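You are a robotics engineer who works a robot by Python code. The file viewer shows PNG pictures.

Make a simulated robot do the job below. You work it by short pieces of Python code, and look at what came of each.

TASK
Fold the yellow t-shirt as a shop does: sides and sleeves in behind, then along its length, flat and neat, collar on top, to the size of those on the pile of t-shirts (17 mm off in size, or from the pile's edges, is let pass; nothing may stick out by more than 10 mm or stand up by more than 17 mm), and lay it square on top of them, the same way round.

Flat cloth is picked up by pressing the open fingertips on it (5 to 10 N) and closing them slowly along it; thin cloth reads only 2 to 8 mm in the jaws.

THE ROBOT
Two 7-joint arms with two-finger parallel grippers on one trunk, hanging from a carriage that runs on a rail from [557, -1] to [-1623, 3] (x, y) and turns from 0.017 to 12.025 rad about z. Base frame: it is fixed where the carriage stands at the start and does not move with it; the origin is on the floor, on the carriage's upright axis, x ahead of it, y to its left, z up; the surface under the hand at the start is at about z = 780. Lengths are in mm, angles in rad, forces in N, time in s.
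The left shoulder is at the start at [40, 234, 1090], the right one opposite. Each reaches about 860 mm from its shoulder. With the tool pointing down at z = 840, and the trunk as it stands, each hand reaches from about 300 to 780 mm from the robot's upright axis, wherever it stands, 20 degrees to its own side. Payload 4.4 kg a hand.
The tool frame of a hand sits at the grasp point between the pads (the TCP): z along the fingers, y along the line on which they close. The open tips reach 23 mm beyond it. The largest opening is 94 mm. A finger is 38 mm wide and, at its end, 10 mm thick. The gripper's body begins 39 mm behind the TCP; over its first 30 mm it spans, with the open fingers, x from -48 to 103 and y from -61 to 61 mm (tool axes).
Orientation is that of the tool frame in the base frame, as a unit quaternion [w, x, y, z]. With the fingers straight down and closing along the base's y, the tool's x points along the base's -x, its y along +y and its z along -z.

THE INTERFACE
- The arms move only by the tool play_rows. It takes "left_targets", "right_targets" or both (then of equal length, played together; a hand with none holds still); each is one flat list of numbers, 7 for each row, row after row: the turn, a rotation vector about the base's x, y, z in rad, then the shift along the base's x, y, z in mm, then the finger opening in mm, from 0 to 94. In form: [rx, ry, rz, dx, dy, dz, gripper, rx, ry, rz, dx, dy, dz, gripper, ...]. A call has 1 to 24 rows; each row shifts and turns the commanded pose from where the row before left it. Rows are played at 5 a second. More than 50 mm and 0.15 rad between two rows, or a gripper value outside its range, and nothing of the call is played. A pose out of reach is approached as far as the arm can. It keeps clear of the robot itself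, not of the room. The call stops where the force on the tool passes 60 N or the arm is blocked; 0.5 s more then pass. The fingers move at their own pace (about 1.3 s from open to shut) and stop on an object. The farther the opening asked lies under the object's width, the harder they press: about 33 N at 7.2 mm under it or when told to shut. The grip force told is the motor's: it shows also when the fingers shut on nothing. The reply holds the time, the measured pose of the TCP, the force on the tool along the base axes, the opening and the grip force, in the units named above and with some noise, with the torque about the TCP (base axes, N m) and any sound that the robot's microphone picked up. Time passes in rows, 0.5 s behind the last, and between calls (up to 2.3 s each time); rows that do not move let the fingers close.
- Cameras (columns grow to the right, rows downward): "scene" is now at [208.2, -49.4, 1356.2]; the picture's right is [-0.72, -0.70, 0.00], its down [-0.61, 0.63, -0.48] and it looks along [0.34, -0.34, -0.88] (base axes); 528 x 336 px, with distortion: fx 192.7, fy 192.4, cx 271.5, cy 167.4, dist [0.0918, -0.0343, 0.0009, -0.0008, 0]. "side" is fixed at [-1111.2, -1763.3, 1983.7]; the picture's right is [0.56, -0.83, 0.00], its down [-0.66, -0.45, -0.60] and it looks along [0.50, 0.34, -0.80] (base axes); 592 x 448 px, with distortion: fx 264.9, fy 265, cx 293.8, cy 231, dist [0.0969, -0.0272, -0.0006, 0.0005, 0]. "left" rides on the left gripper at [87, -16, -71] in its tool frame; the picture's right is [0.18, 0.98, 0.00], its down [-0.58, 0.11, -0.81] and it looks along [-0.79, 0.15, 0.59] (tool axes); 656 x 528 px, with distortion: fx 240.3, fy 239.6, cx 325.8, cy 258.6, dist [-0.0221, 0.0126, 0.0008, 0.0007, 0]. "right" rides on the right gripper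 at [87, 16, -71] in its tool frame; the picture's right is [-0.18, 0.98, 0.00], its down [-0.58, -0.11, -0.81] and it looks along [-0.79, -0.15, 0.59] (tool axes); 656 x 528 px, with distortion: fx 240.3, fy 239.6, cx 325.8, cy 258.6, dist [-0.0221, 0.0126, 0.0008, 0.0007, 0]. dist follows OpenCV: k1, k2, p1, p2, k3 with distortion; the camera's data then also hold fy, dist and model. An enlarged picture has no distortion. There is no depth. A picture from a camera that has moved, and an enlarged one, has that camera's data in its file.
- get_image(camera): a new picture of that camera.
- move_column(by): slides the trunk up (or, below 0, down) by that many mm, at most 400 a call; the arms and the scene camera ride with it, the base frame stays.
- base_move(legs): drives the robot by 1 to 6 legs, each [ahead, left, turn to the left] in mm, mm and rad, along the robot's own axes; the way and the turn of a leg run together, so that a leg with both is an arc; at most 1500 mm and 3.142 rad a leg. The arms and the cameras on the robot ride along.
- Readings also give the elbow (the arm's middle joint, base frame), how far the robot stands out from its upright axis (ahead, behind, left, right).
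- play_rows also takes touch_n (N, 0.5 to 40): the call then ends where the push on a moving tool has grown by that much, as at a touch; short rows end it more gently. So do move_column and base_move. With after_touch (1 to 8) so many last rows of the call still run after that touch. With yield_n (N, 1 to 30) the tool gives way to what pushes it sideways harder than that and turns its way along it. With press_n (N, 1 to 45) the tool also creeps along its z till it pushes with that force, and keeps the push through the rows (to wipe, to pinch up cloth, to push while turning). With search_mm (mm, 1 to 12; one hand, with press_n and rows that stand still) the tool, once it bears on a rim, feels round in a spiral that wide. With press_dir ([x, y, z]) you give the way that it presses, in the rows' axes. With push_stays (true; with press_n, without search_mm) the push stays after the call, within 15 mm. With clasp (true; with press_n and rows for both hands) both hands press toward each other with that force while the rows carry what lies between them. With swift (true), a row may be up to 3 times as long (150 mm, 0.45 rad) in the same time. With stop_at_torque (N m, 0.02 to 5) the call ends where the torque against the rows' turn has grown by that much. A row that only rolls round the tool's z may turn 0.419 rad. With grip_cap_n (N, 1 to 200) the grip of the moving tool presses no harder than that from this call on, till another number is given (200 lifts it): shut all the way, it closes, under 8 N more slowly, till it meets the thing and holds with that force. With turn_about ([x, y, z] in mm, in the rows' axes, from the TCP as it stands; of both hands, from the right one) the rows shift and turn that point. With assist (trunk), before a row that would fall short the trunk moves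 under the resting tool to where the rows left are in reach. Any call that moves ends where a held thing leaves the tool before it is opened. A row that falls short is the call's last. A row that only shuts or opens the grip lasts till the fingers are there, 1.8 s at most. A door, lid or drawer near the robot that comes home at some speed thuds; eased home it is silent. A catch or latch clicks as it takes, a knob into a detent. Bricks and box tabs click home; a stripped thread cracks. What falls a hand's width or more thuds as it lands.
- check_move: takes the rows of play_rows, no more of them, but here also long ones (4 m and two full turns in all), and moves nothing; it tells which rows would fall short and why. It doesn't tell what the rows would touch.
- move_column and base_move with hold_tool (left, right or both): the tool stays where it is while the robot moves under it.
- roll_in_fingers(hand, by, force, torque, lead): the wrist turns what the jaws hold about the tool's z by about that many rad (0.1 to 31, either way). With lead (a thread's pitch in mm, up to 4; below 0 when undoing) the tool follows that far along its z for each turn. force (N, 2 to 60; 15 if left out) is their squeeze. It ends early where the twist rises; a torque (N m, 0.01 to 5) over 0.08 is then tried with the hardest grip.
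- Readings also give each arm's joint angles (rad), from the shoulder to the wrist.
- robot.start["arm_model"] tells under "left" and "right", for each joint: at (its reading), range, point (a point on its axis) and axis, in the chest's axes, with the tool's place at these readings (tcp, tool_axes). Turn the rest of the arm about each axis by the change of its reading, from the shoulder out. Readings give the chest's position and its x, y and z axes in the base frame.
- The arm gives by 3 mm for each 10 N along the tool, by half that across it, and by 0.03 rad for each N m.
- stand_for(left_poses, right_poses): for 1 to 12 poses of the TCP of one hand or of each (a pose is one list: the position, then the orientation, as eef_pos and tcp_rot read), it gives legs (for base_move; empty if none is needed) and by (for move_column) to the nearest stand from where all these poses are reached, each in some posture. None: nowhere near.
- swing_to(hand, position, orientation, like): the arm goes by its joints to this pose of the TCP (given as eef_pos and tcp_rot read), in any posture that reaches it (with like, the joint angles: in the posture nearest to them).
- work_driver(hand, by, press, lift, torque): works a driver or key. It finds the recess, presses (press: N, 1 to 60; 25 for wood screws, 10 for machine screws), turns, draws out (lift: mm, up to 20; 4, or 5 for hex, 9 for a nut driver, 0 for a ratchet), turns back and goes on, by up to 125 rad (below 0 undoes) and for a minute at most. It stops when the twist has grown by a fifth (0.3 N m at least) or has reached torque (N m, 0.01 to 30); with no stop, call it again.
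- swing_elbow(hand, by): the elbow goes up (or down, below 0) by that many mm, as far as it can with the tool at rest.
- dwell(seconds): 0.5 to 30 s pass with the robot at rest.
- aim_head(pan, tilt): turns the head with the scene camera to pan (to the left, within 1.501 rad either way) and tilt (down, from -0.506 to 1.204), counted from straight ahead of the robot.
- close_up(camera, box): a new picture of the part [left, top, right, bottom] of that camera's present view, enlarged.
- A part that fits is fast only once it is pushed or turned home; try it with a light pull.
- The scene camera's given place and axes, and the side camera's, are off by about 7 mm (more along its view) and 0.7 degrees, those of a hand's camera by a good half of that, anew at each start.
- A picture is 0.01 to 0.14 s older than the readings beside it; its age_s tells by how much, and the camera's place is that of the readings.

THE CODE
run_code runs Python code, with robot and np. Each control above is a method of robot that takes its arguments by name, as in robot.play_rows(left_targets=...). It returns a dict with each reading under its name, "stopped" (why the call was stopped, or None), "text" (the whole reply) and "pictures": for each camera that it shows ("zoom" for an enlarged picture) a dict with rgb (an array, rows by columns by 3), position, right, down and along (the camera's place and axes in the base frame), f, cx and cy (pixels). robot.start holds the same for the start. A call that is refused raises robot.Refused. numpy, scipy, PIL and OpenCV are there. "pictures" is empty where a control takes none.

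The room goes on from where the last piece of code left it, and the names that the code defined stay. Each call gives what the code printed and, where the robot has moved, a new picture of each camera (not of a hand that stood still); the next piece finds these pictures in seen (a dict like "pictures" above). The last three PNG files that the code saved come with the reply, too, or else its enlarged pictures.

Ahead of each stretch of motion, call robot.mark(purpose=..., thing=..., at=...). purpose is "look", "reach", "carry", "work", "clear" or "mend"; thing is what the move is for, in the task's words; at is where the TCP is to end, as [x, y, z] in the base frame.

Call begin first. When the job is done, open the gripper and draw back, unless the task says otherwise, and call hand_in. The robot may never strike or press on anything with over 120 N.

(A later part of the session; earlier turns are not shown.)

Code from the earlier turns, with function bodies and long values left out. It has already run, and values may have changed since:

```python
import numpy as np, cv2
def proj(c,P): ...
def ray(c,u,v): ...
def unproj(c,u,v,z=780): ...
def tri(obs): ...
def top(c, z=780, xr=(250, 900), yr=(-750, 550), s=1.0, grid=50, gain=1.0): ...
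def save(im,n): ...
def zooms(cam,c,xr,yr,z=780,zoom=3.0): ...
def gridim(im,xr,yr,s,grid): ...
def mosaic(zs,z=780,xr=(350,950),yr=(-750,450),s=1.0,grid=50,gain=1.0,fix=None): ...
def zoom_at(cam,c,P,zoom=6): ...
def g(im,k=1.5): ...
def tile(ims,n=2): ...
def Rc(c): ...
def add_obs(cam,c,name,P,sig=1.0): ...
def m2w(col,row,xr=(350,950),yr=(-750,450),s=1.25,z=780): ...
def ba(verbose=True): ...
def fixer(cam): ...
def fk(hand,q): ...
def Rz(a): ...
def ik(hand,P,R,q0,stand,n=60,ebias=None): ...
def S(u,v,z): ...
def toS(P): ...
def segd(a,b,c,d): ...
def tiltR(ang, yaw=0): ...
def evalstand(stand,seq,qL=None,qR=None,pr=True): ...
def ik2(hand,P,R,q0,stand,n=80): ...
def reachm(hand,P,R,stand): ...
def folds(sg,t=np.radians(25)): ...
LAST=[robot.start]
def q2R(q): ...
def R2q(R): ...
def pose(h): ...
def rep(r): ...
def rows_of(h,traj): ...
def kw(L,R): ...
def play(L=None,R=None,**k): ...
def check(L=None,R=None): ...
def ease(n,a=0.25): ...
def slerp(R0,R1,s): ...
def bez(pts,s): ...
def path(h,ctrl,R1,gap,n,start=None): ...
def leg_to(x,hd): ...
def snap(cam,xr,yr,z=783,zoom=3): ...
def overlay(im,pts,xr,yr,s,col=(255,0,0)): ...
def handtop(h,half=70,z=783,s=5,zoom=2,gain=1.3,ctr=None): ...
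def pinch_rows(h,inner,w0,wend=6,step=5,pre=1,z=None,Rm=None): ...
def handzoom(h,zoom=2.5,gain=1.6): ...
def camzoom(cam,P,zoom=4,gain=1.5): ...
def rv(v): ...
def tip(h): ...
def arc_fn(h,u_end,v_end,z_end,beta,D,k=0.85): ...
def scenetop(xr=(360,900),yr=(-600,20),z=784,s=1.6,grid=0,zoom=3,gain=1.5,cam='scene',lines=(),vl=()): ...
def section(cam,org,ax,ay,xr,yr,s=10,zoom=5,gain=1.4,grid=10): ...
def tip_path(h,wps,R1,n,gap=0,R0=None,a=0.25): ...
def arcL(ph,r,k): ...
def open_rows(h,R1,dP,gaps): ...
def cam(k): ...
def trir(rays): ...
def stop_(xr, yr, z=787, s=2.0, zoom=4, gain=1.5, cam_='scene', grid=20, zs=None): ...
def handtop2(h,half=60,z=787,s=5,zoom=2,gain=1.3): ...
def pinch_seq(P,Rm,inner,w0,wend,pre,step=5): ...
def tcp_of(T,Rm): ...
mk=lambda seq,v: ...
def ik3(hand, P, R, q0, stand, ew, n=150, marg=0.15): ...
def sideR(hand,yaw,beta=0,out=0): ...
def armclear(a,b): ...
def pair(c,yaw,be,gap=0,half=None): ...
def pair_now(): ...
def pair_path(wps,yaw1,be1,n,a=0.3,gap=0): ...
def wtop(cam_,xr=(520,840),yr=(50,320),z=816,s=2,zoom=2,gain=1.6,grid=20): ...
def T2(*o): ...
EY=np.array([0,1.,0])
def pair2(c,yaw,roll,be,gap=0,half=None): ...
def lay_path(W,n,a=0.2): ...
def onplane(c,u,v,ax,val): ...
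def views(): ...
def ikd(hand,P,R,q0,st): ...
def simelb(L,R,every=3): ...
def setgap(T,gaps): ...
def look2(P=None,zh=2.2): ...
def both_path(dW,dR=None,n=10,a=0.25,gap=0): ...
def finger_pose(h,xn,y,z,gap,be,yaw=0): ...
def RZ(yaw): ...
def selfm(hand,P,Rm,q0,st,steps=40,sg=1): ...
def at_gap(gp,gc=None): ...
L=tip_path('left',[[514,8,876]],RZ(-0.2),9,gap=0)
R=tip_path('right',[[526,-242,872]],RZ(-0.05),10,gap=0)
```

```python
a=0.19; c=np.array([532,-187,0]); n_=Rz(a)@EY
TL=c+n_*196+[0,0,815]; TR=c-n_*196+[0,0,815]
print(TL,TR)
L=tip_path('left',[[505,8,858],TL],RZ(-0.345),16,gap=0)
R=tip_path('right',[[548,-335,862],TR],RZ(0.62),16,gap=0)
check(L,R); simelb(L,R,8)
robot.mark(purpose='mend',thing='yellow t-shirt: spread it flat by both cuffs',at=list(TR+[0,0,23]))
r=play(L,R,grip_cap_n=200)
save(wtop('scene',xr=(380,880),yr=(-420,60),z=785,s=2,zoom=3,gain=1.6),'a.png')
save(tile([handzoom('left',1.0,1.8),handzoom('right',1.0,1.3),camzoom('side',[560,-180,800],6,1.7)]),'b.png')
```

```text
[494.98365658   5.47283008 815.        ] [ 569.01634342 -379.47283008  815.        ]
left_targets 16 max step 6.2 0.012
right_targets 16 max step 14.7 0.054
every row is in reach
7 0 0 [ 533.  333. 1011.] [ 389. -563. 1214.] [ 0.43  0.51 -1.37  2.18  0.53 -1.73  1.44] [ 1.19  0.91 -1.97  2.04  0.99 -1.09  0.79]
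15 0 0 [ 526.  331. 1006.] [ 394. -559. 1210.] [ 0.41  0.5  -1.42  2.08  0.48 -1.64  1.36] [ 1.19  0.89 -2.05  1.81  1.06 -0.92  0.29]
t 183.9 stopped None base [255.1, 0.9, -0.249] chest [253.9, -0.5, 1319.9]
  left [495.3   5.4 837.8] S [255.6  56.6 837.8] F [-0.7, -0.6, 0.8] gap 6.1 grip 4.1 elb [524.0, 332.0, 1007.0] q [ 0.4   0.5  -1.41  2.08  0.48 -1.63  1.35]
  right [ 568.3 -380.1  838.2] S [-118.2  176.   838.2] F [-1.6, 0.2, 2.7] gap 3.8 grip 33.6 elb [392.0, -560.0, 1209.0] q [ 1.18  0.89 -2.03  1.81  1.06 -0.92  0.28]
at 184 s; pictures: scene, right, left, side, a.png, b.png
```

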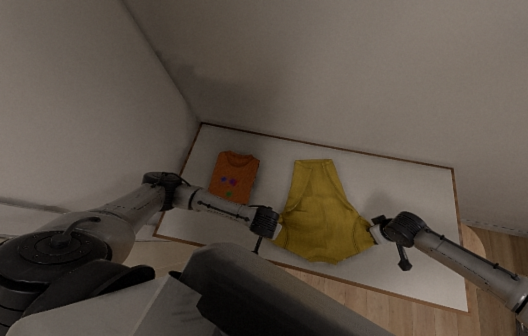

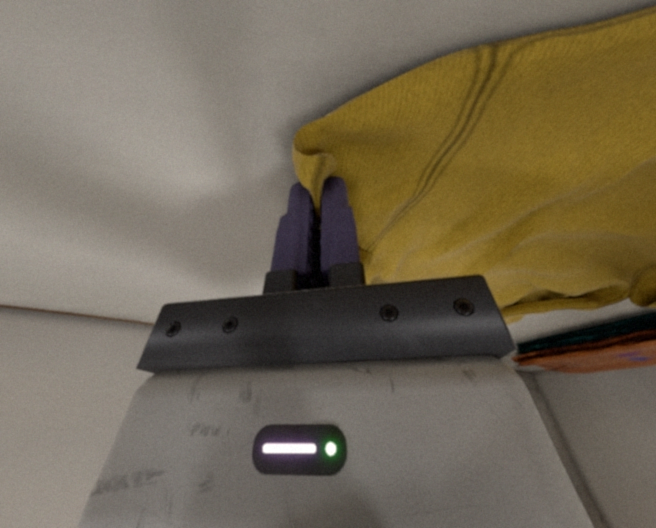

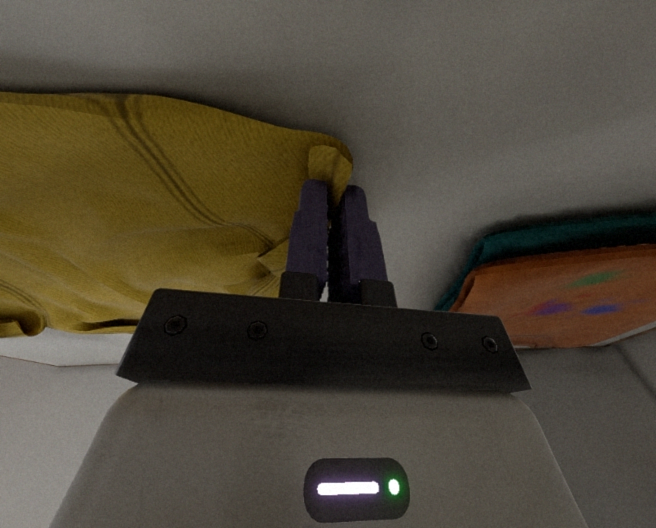

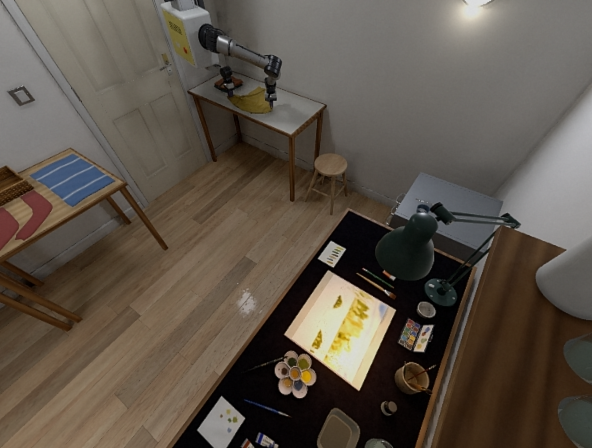

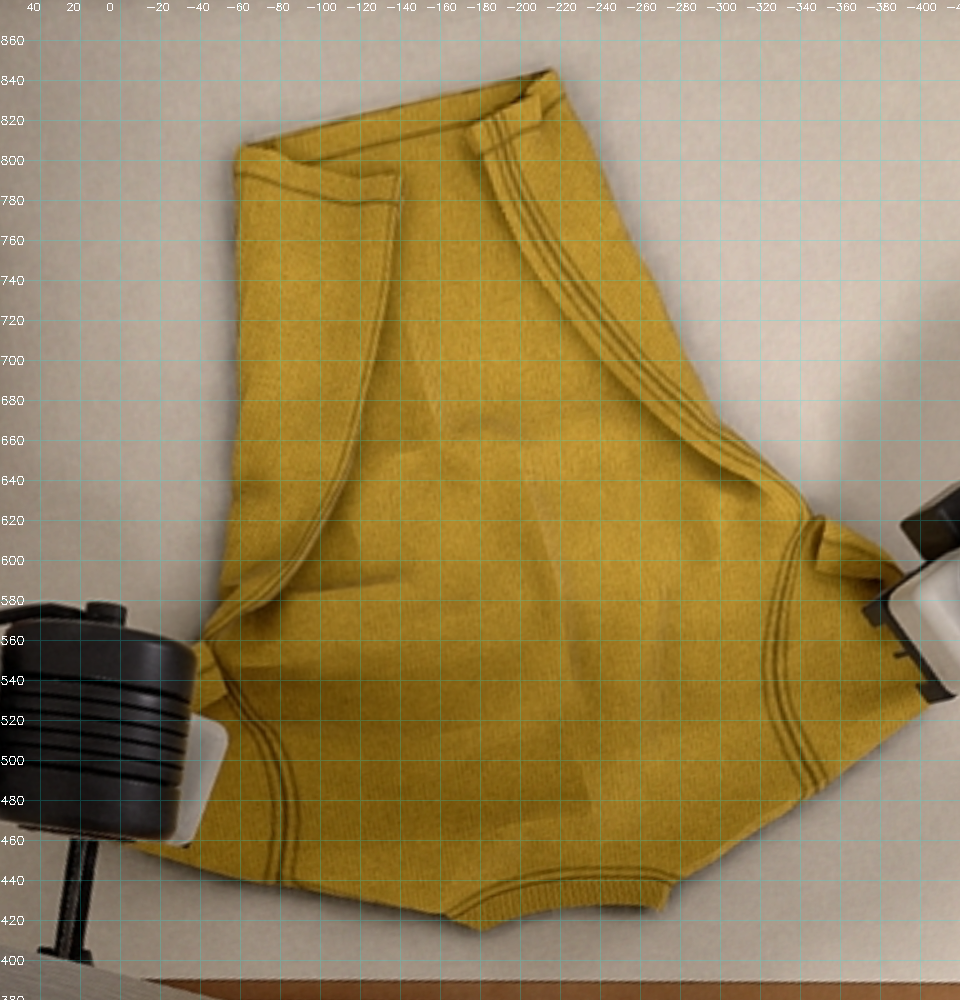

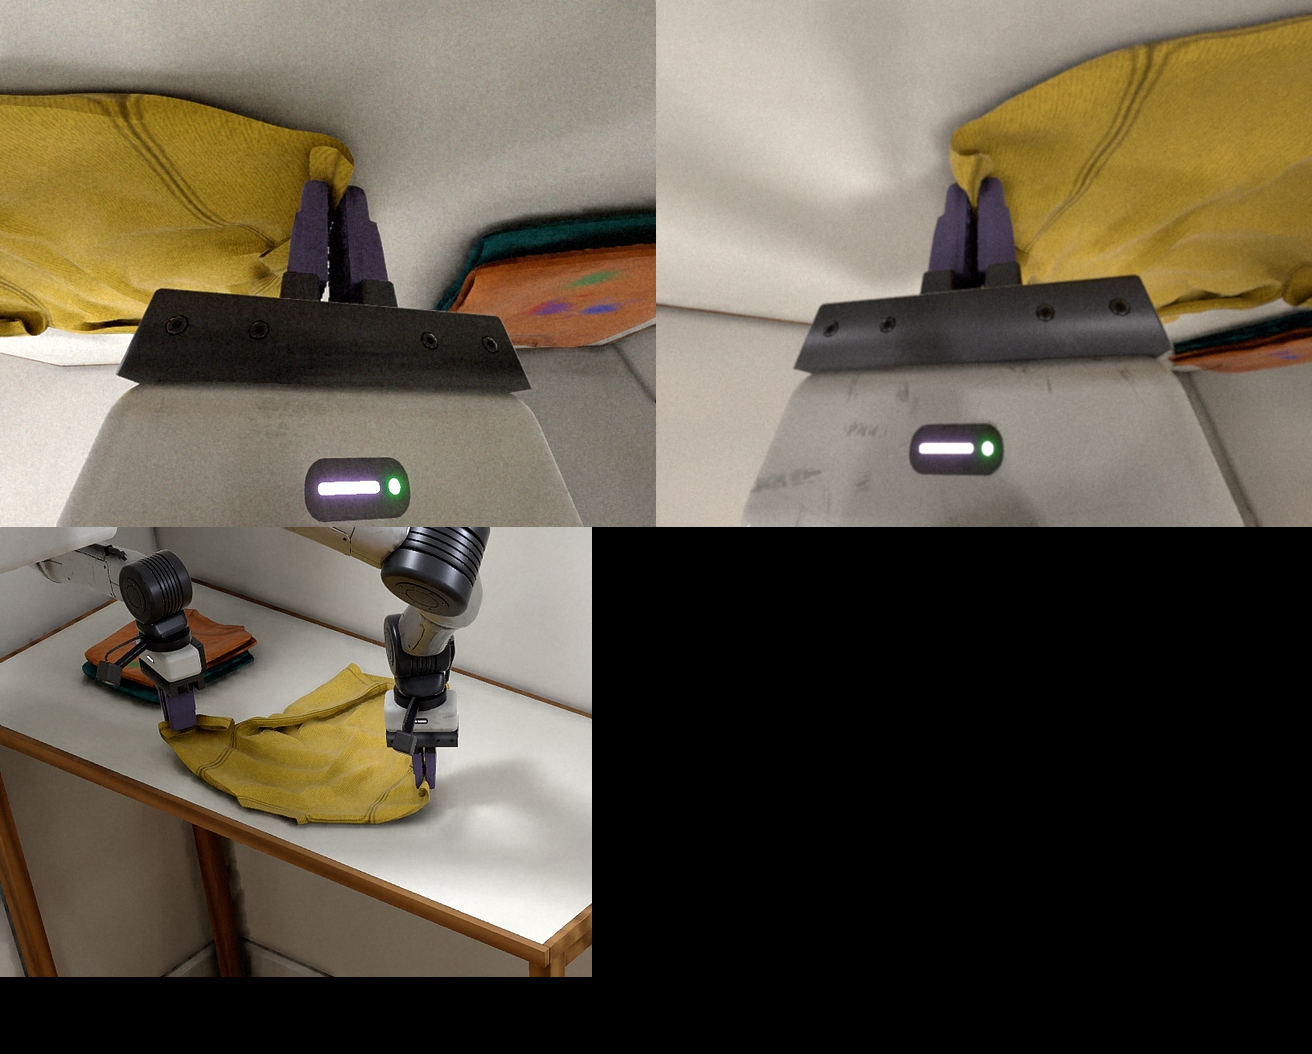

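```python
def ftop(cam_,O,a,ur=(-30,450),vr=(-230,230),z=785,s=2,zoom=3,gain=1.6,grid=20):
    cs=np.array([np.array(O)+(Rz(a)@[u,v,0])[:2] for u in ur for v in vr])
    xr=(int(cs[:,0].min())-2,int(cs[:,0].max())+2); yr=(int(cs[:,1].min())-2,int(cs[:,1].max())+2)
    im=np.asarray(wtop(cam_,xr=xr,yr=yr,z=z,s=s,zoom=zoom,gain=gain,grid=0 or 10000))
    H=int((ur[1]-ur[0])*s);W=int((vr[1]-vr[0])*s)
    V,U=np.meshgrid(vr[1]-np.arange(W)/s,ur[1]-np.arange(H)/s)
    X=O[0]+U*np.cos(a)-V*np.sin(a);Y=O[1]+U*np.sin(a)+V*np.cos(a)
    out=cv2.remap(im,((yr[1]-Y)*s).astype('f'),((xr[1]-X)*s).astype('f'),cv2.INTER_LINEAR)
    ov=out.copy()
    for u in range(int(np.ceil(ur[0]/grid))*grid,ur[1],grid):
        r_=int((ur[1]-u)*s);cv2.line(ov,(0,r_),(W,r_),(0,255,255),1)
    for v in range(int(np.ceil(vr[0]/grid))*grid,vr[1],grid):
        c_=int((vr[1]-v)*s);cv2.line(ov,(c_,0),(c_,H),(0,255,255),1)
    out=cv2.addWeighted(out,0.8,ov,0.2,0)
    for u in range(int(np.ceil(ur[0]/grid))*grid,ur[1],grid): cv2.putText(out,str(u),(2,int((ur[1]-u)*s)+4),0,0.38,(255,255,255),1)
    for v in range(int(np.ceil(vr[0]/grid))*grid,vr[1],grid): cv2.putText(out,str(v),(int((vr[1]-v)*s)-12,10),0,0.35,(255,255,255),1)
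    return out
O=np.array([420.,-226.]);AX=0.21
def toU(P): return (Rz(-AX)@[P[0]-O[0],P[1]-O[1],0])[:2]
def frU(u,v,z): return np.array([O[0],O[1],z])+Rz(AX)@[u,v,0]
save(ftop('scene',O,AX,vr=(-240,240)),'a.png')
print(toU(tip('left')),toU(tip('right')))
save(tile([camzoom('scene',[800,-140,785],6,1.7),camzoom('side',[760,-140,785],6,1.7)]),'b.png')
```

```text
[121.80619472 210.55133895] [ 112.90895355 -181.53767047]
at 184 s; pictures: a.png, b.png
```

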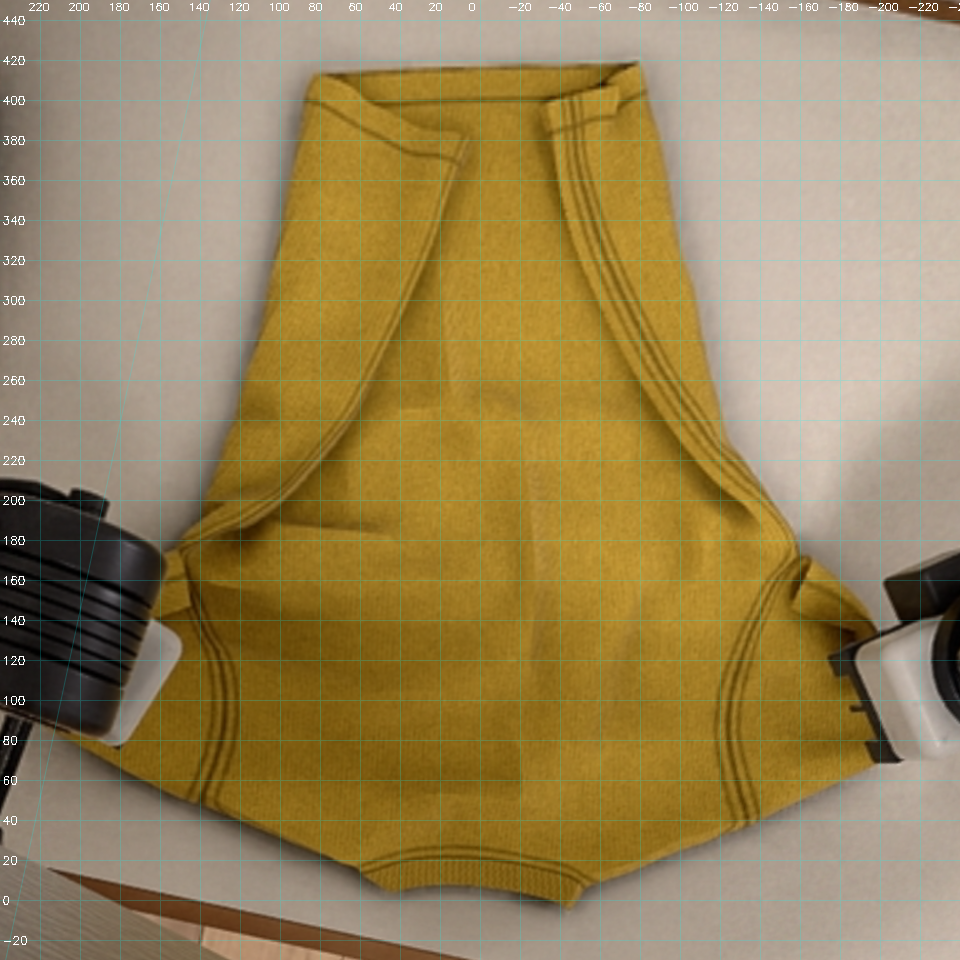

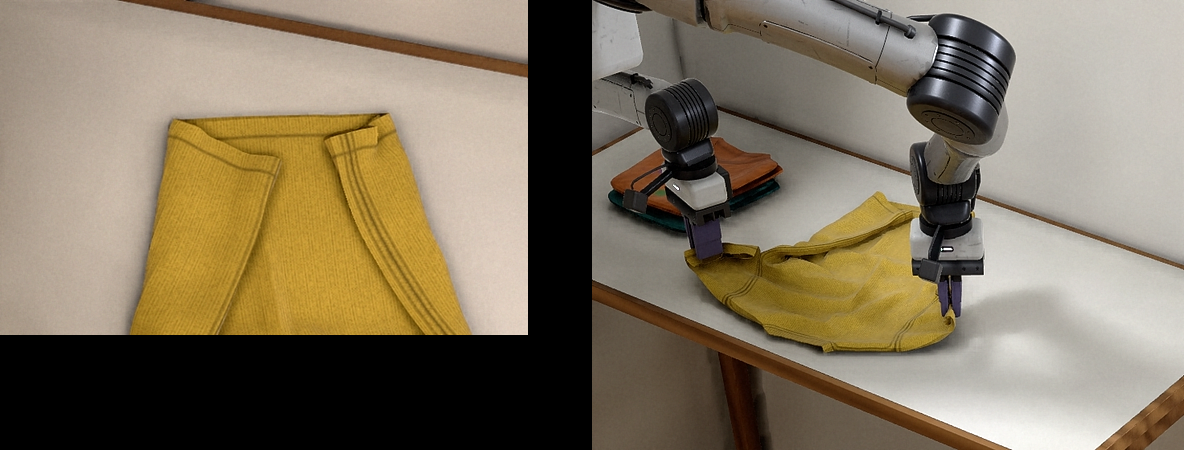

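```python
L=tip_path('left',[frU(98,212,806)],RZ(-0.3),7,gap=0)
R=tip_path('right',[frU(107,-196,806)],RZ(0.62),7,gap=0)
simelb(L,R,7)
robot.mark(purpose='mend',thing='yellow t-shirt: pull the wrinkles out',at=list(frU(98,212,829)))
r=play(L,R)
save(ftop('scene',O,AX,ur=(-50,430),vr=(-240,240)),'a.png')
save(tile([handzoom('left',1.0,1.8),handzoom('right',1.0,1.3),camzoom('side',[560,-180,800],6,1.7)]),'b.png')
```

```text
6 0 0 [507. 327. 996.] [ 386. -562. 1208.] [ 0.36  0.48 -1.43  2.08  0.42 -1.64  1.42] [ 1.17  0.91 -2.04  1.77  1.07 -0.89  0.24]
t 185.9 stopped None base [255.1, 0.9, -0.249] chest [253.9, -0.5, 1318.5]
Traceback (most recent call last):
  File "code93", line 5, in <module>
    r=play(L,R)
  File "code9", line 25, in play
    def play(L=None,R=None,**k): return rep(robot.play_rows(**kw(L,R),**k))
                                        ~~~^^^^^^^^^^^^^^^^^^^^^^^^^^^^^^^^
  File "code9", line 11, in rep
    print(' ',h,np.round(r[h+'_eef_pos'],1),'S',toS(r[h+'_eef_pos']).round(1),'F',r[h+'_wrist_force'],'gap',r[h+'_finger_gap'],'grip',r[h+'_grip_force'],'elb',r[h+'_elbow'],'q',np.round(r[h+'_joint angles'],2))
                                                ~~~^^^^^^^^^^^^^^^^^
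  File "code6", line 28, in toS
    def toS(P): d=np.asarray(P)-O; return np.array([d@U,d@V,d[2]])
                  ~~~~~~~~~~~~~^~
ValueError: operands could not be broadcast together with shapes (3,) (2,)
at 186 s; pictures: scene, right, left, side
```

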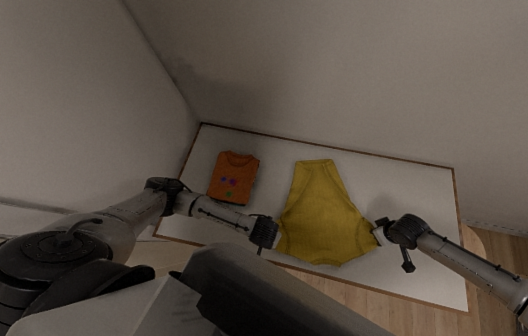

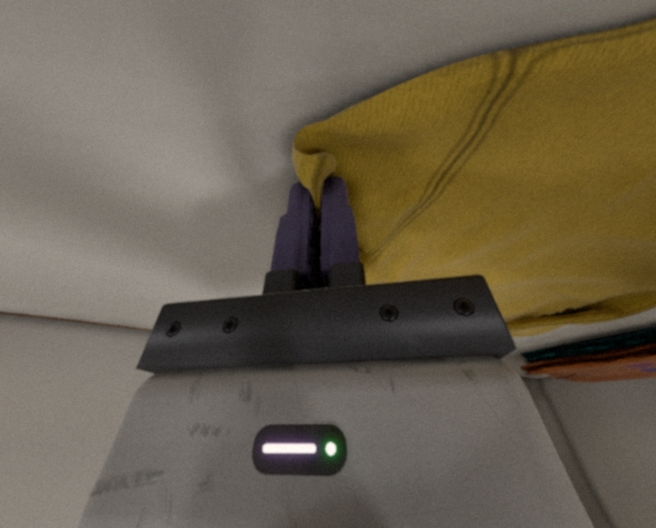

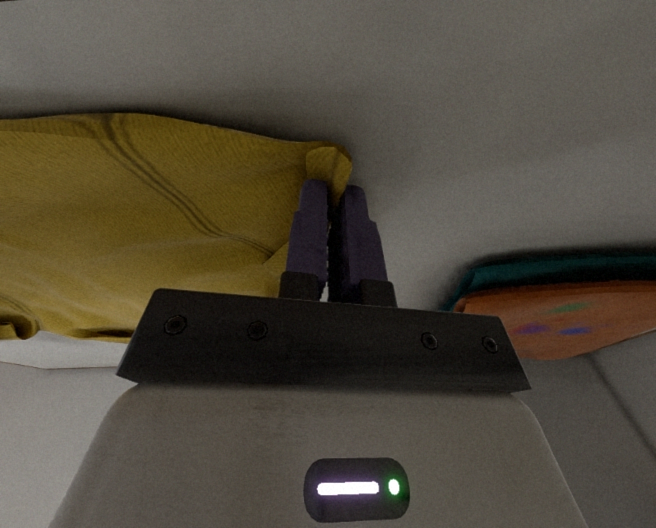

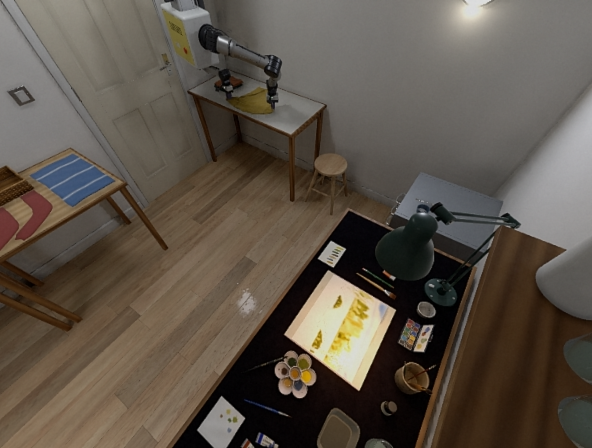

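```python
def toS(P): return np.append(toU(P),P[2]+0.0)
r=LAST.pop(); rep(r)
save(ftop('scene',O,AX,ur=(-50,430),vr=(-240,240)),'a.png')
save(tile([handzoom('left',1.0,1.8),handzoom('right',1.0,1.3),camzoom('side',[560,-180,800],6,1.7)]),'b.png')
```

```text
t 185.9 stopped None base [255.1, 0.9, -0.249] chest [253.9, -0.5, 1318.5]
  left [471.    1.6 828.6] S [ 97.3 212.  828.6] F [0.1, 1.3, 0.1] gap 6.1 grip 3.7 elb [510.0, 326.0, 996.0] q [ 0.36  0.48 -1.45  2.08  0.42 -1.64  1.43]
  right [ 566.3 -395.   828.3] S [ 107.9 -195.8  828.3] F [-2.4, 0.1, 2.4] gap 3.8 grip 33.0 elb [389.0, -562.0, 1209.0] q [ 1.18  0.9  -2.06  1.77  1.07 -0.88  0.25]
at 186 s; pictures: a.png, b.png
```

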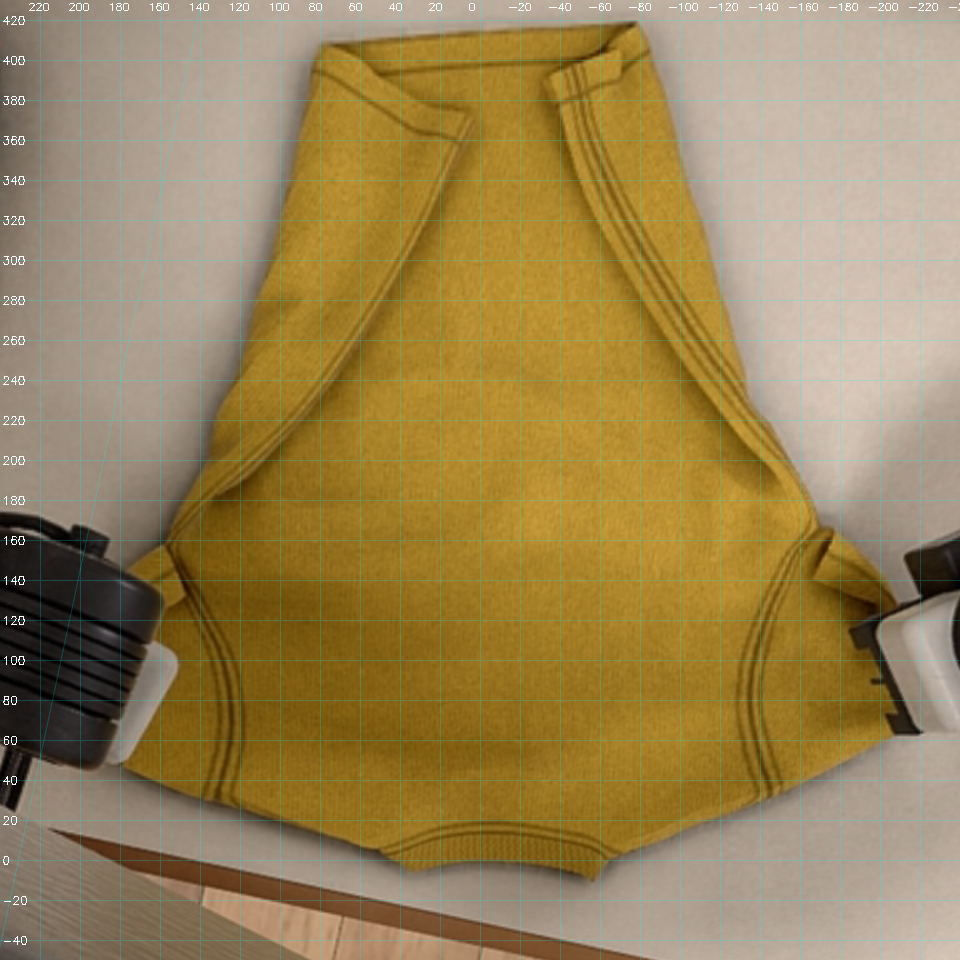

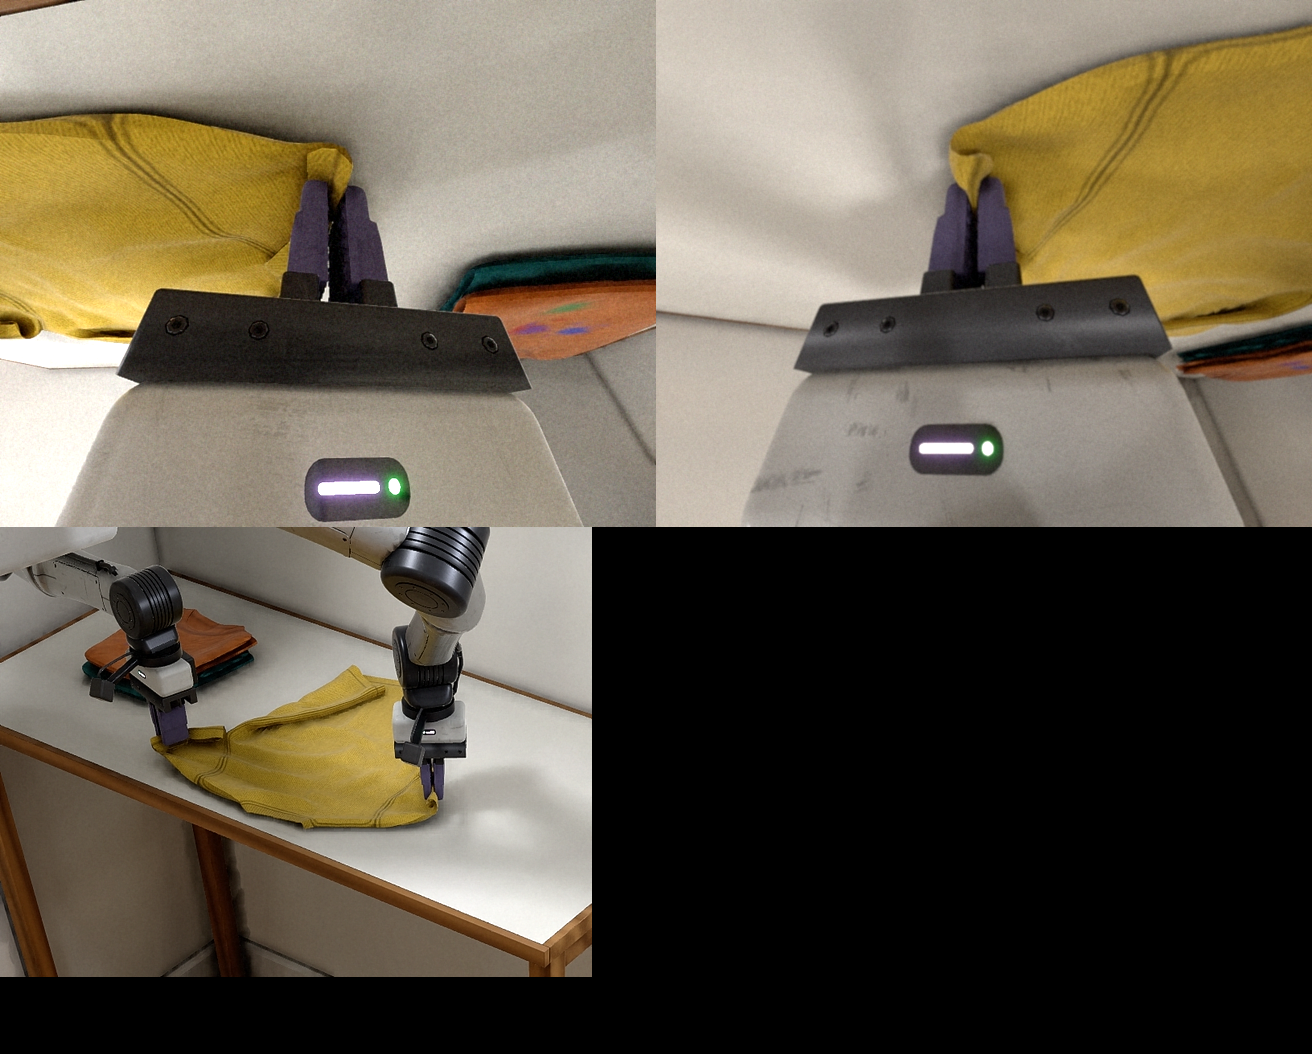

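```python
O=frU(-7,-10,0)[:2]; AX=0.237
print(O,toU(tip('left')),toU(tip('right')))
R=tip_path('right',[frU(110,-158,848),frU(110,-95,872),frU(110,-40,856),frU(110,-10,826)],RZ(-0.25),18,gap=0)
check(None,R)
robot.mark(purpose='mend',thing='yellow t-shirt: fold right side and sleeve in',at=list(frU(110,-10,849)))
r=play(None,R)
save(ftop('scene',O,AX,ur=(-40,440),vr=(-240,240)),'a.png')
save(tile([handzoom('left',1.0,1.8),handzoom('right',1.0,1.3),camzoom('side',[560,-200,800],6,1.7)]),'b.png')
```

```text
[ 415.2383826  -237.23952845] [110.4245476  219.06148727] [ 109.80555595 -188.90968469]
right_targets 18 max step 17.7 0.061
every row is in reach
t 189.9 stopped None base [255.1, 0.9, -0.249] chest [253.9, -0.4, 1318.4]
  left [470.9   1.6 828.7] S [110.2 219.1 828.7] F [0.0, 1.0, 0.9] gap 6.1 grip 3.9 elb [510.0, 326.0, 996.0] q [ 0.36  0.48 -1.45  2.08  0.42 -1.64  1.43]
  right [ 524.7 -220.5  848.8] S [110.3  -9.4 848.8] F [-0.3, 0.3, 1.3] gap 3.8 grip 32.4 elb [426.0, -505.0, 1137.0] q [ 0.98  0.68 -1.87  2.04  0.81 -1.24  1.56]
at 190 s; pictures: scene, right, side, a.png, b.png
```

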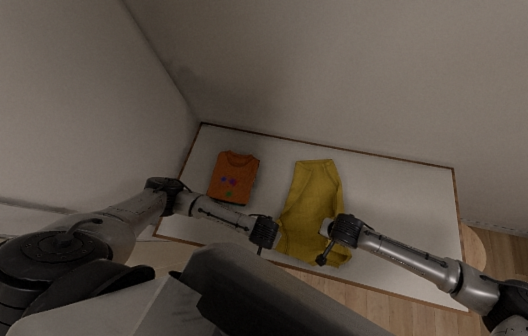

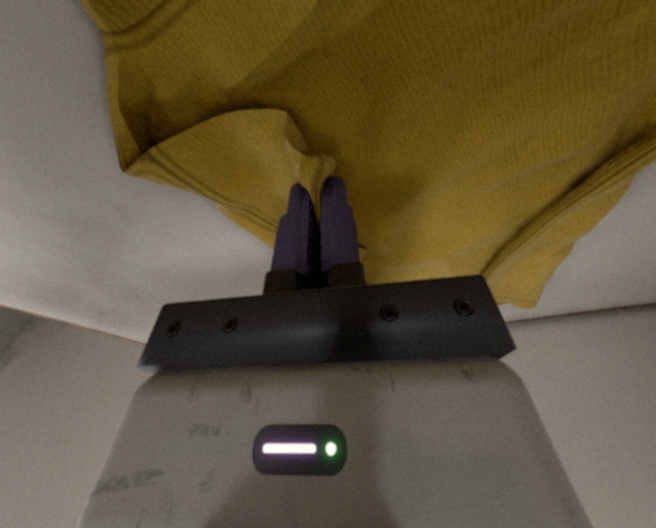

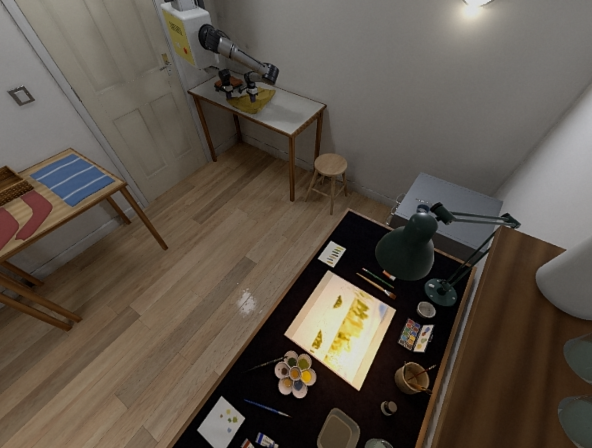

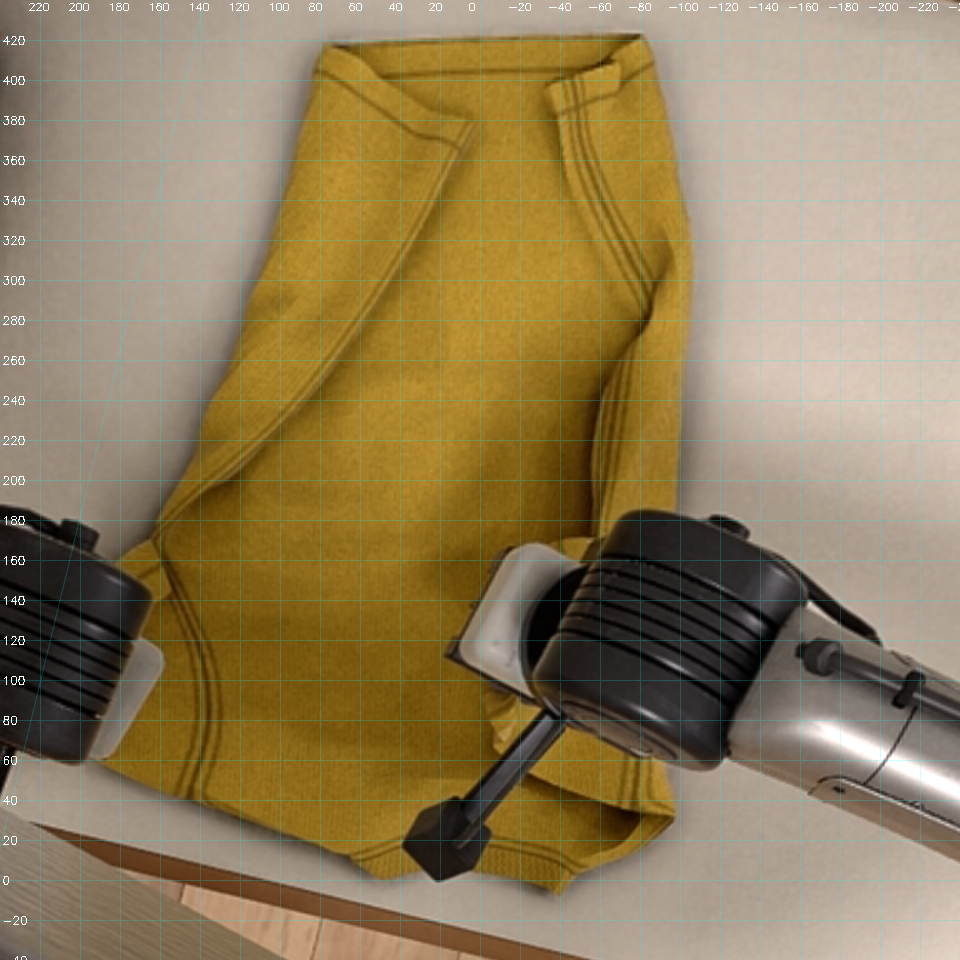

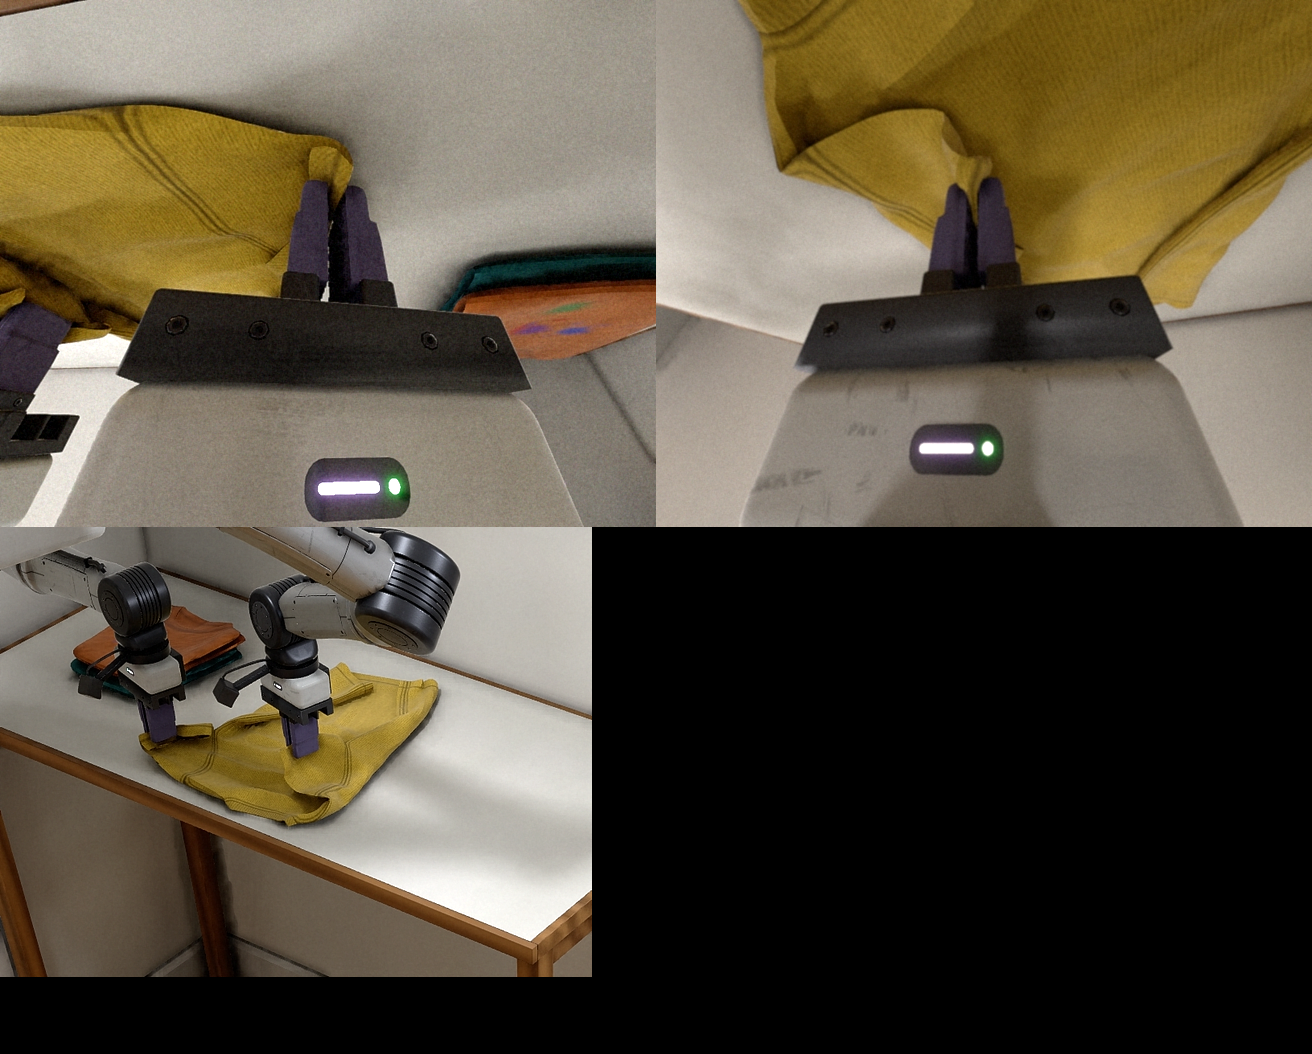

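```python
R=tip_path('right',[frU(109,5,812),frU(108,13,794)],RZ(-0.2),7,gap=0)
robot.mark(purpose='mend',thing='yellow t-shirt: lay right sleeve down',at=list(frU(108,13,817)))
r=play(None,R)
save(ftop('scene',O,AX,ur=(-40,440),vr=(-240,240),z=788),'a.png')
save(tile([handzoom('left',1.0,1.8),handzoom('right',1.0,1.3),camzoom('side',[560,-200,800],6,1.7),handzoom('right',2.5,1.3)]),'b.png')
```

```text
t 191.7 stopped None base [255.1, 0.9, -0.249] chest [253.9, -0.5, 1318.4]
  left [470.9   1.5 828.7] S [110.2 219.  828.7] F [0.3, 1.0, 1.1] gap 6.1 grip 3.6 elb [510.0, 326.0, 996.0] q [ 0.36  0.48 -1.45  2.08  0.42 -1.64  1.43]
  right [ 517.2 -199.2  817.7] S [108.   13.  817.7] F [-1.0, -1.6, 3.9] gap 3.8 grip 33.0 elb [430.0, -485.0, 1114.0] q [ 0.92  0.61 -1.89  1.96  0.76 -1.21  1.55]
at 192 s; pictures: scene, right, side, a.png, b.png
```

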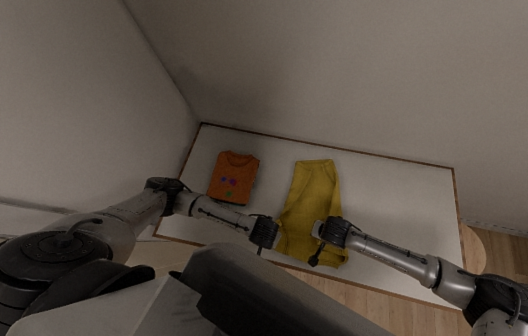

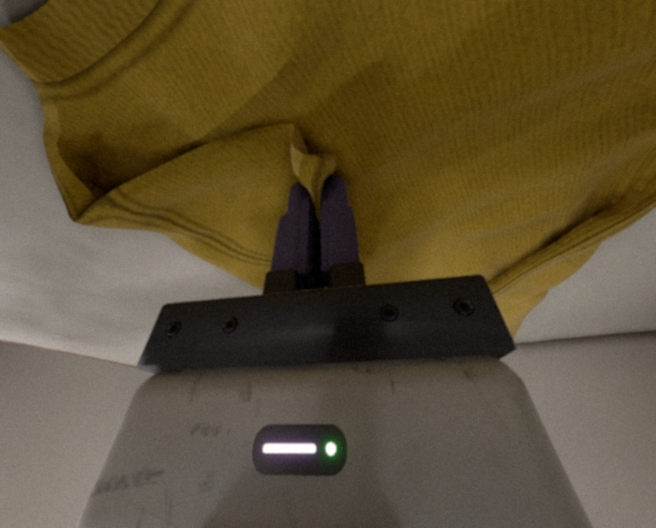

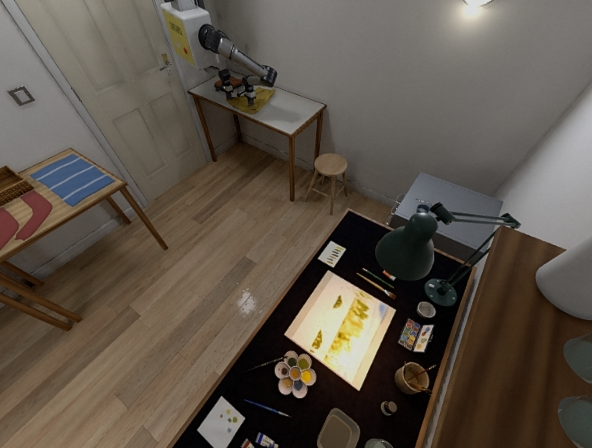

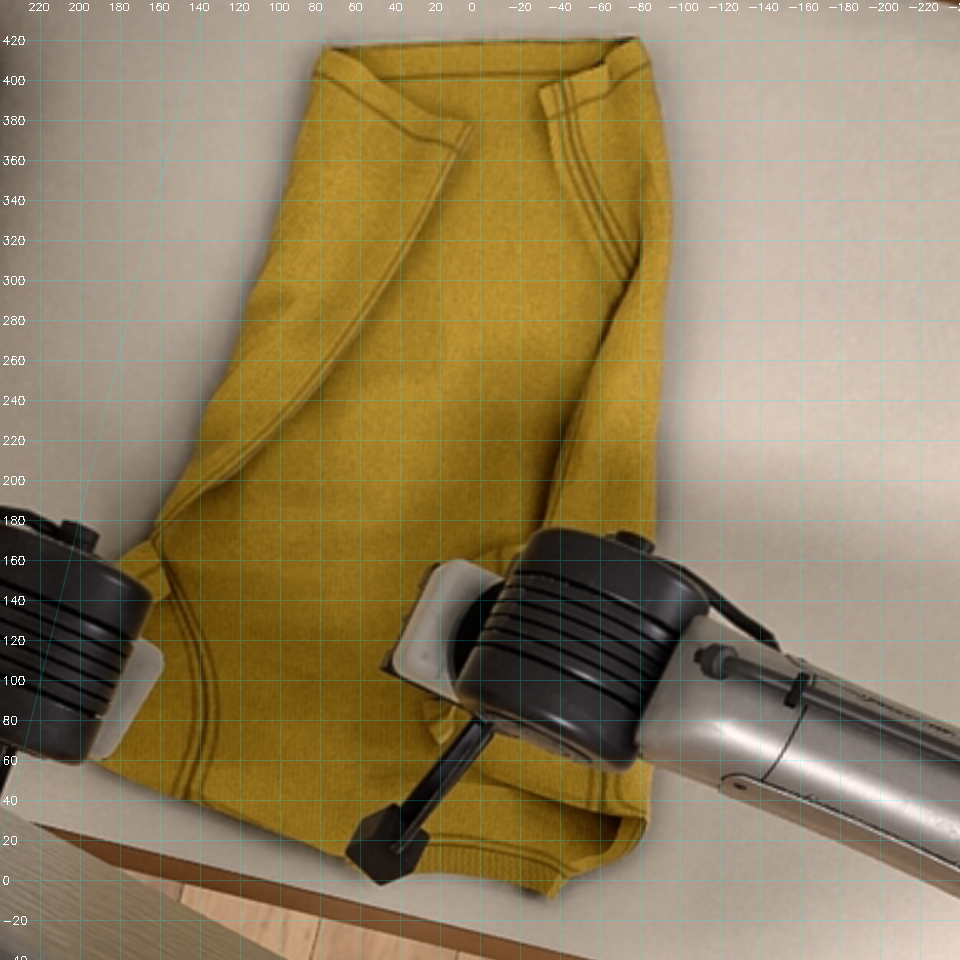

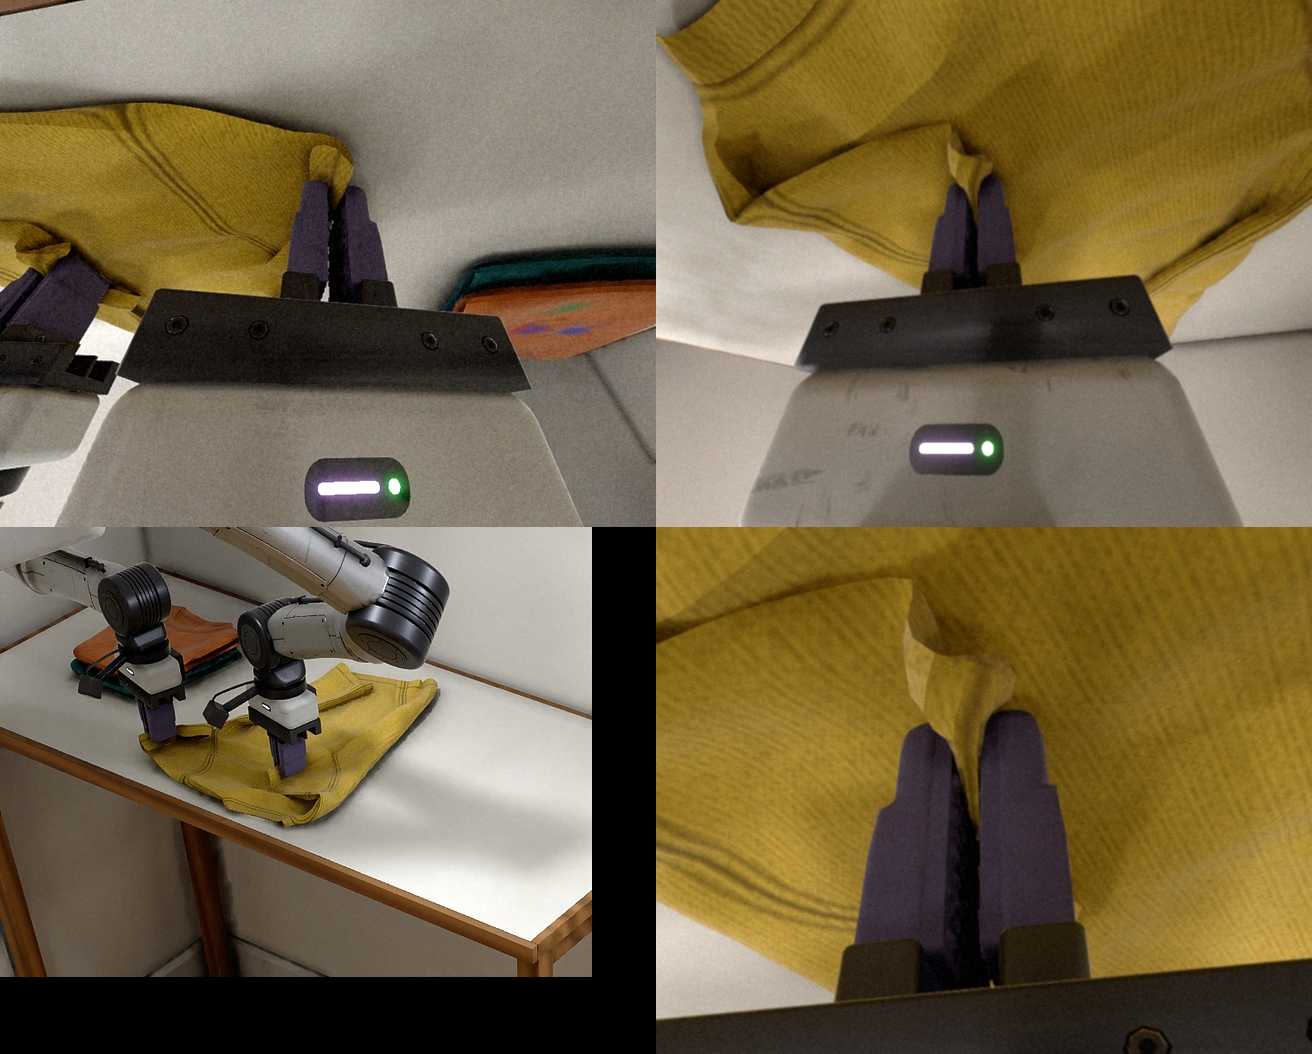

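```python
R=tip_path('right',[frU(109,17,815),frU(110,25,808),frU(110,28,789)],RZ(-0.2),8,gap=0)
robot.mark(purpose='mend',thing='yellow t-shirt: lay right sleeve down',at=list(frU(110,28,812)))
r=play(None,R)
save(ftop('scene',O,AX,ur=(-40,440),vr=(-240,240),z=788),'a.png')
save(tile([handzoom('left',1.0,1.8),handzoom('right',1.0,1.3),camzoom('side',[560,-200,800],6,1.7),handzoom('right',2.5,1.3)]),'b.png')
save(ftop('right',O,AX,ur=(-20,200),vr=(-130,130),z=788,s=3,zoom=2,gain=1.3),'c.png')
```

```text
t 193.8 stopped None base [255.1, 0.9, -0.249] chest [254.0, -0.5, 1318.8]
  left [471.1   1.5 828.7] S [110.4 219.  828.7] F [1.8, -0.4, 0.0] gap 6.1 grip 3.8 elb [510.0, 326.0, 997.0] q [ 0.36  0.48 -1.45  2.08  0.42 -1.64  1.43]
  right [ 515.2 -184.5  812.2] S [109.5  27.8 812.2] F [-0.6, 2.6, 5.0] gap 3.8 grip 33.3 elb [436.0, -473.0, 1106.0] q [ 0.9   0.57 -1.9   1.95  0.74 -1.23  1.58]
at 194 s; pictures: scene, right, side, a.png, b.png, c.png
```

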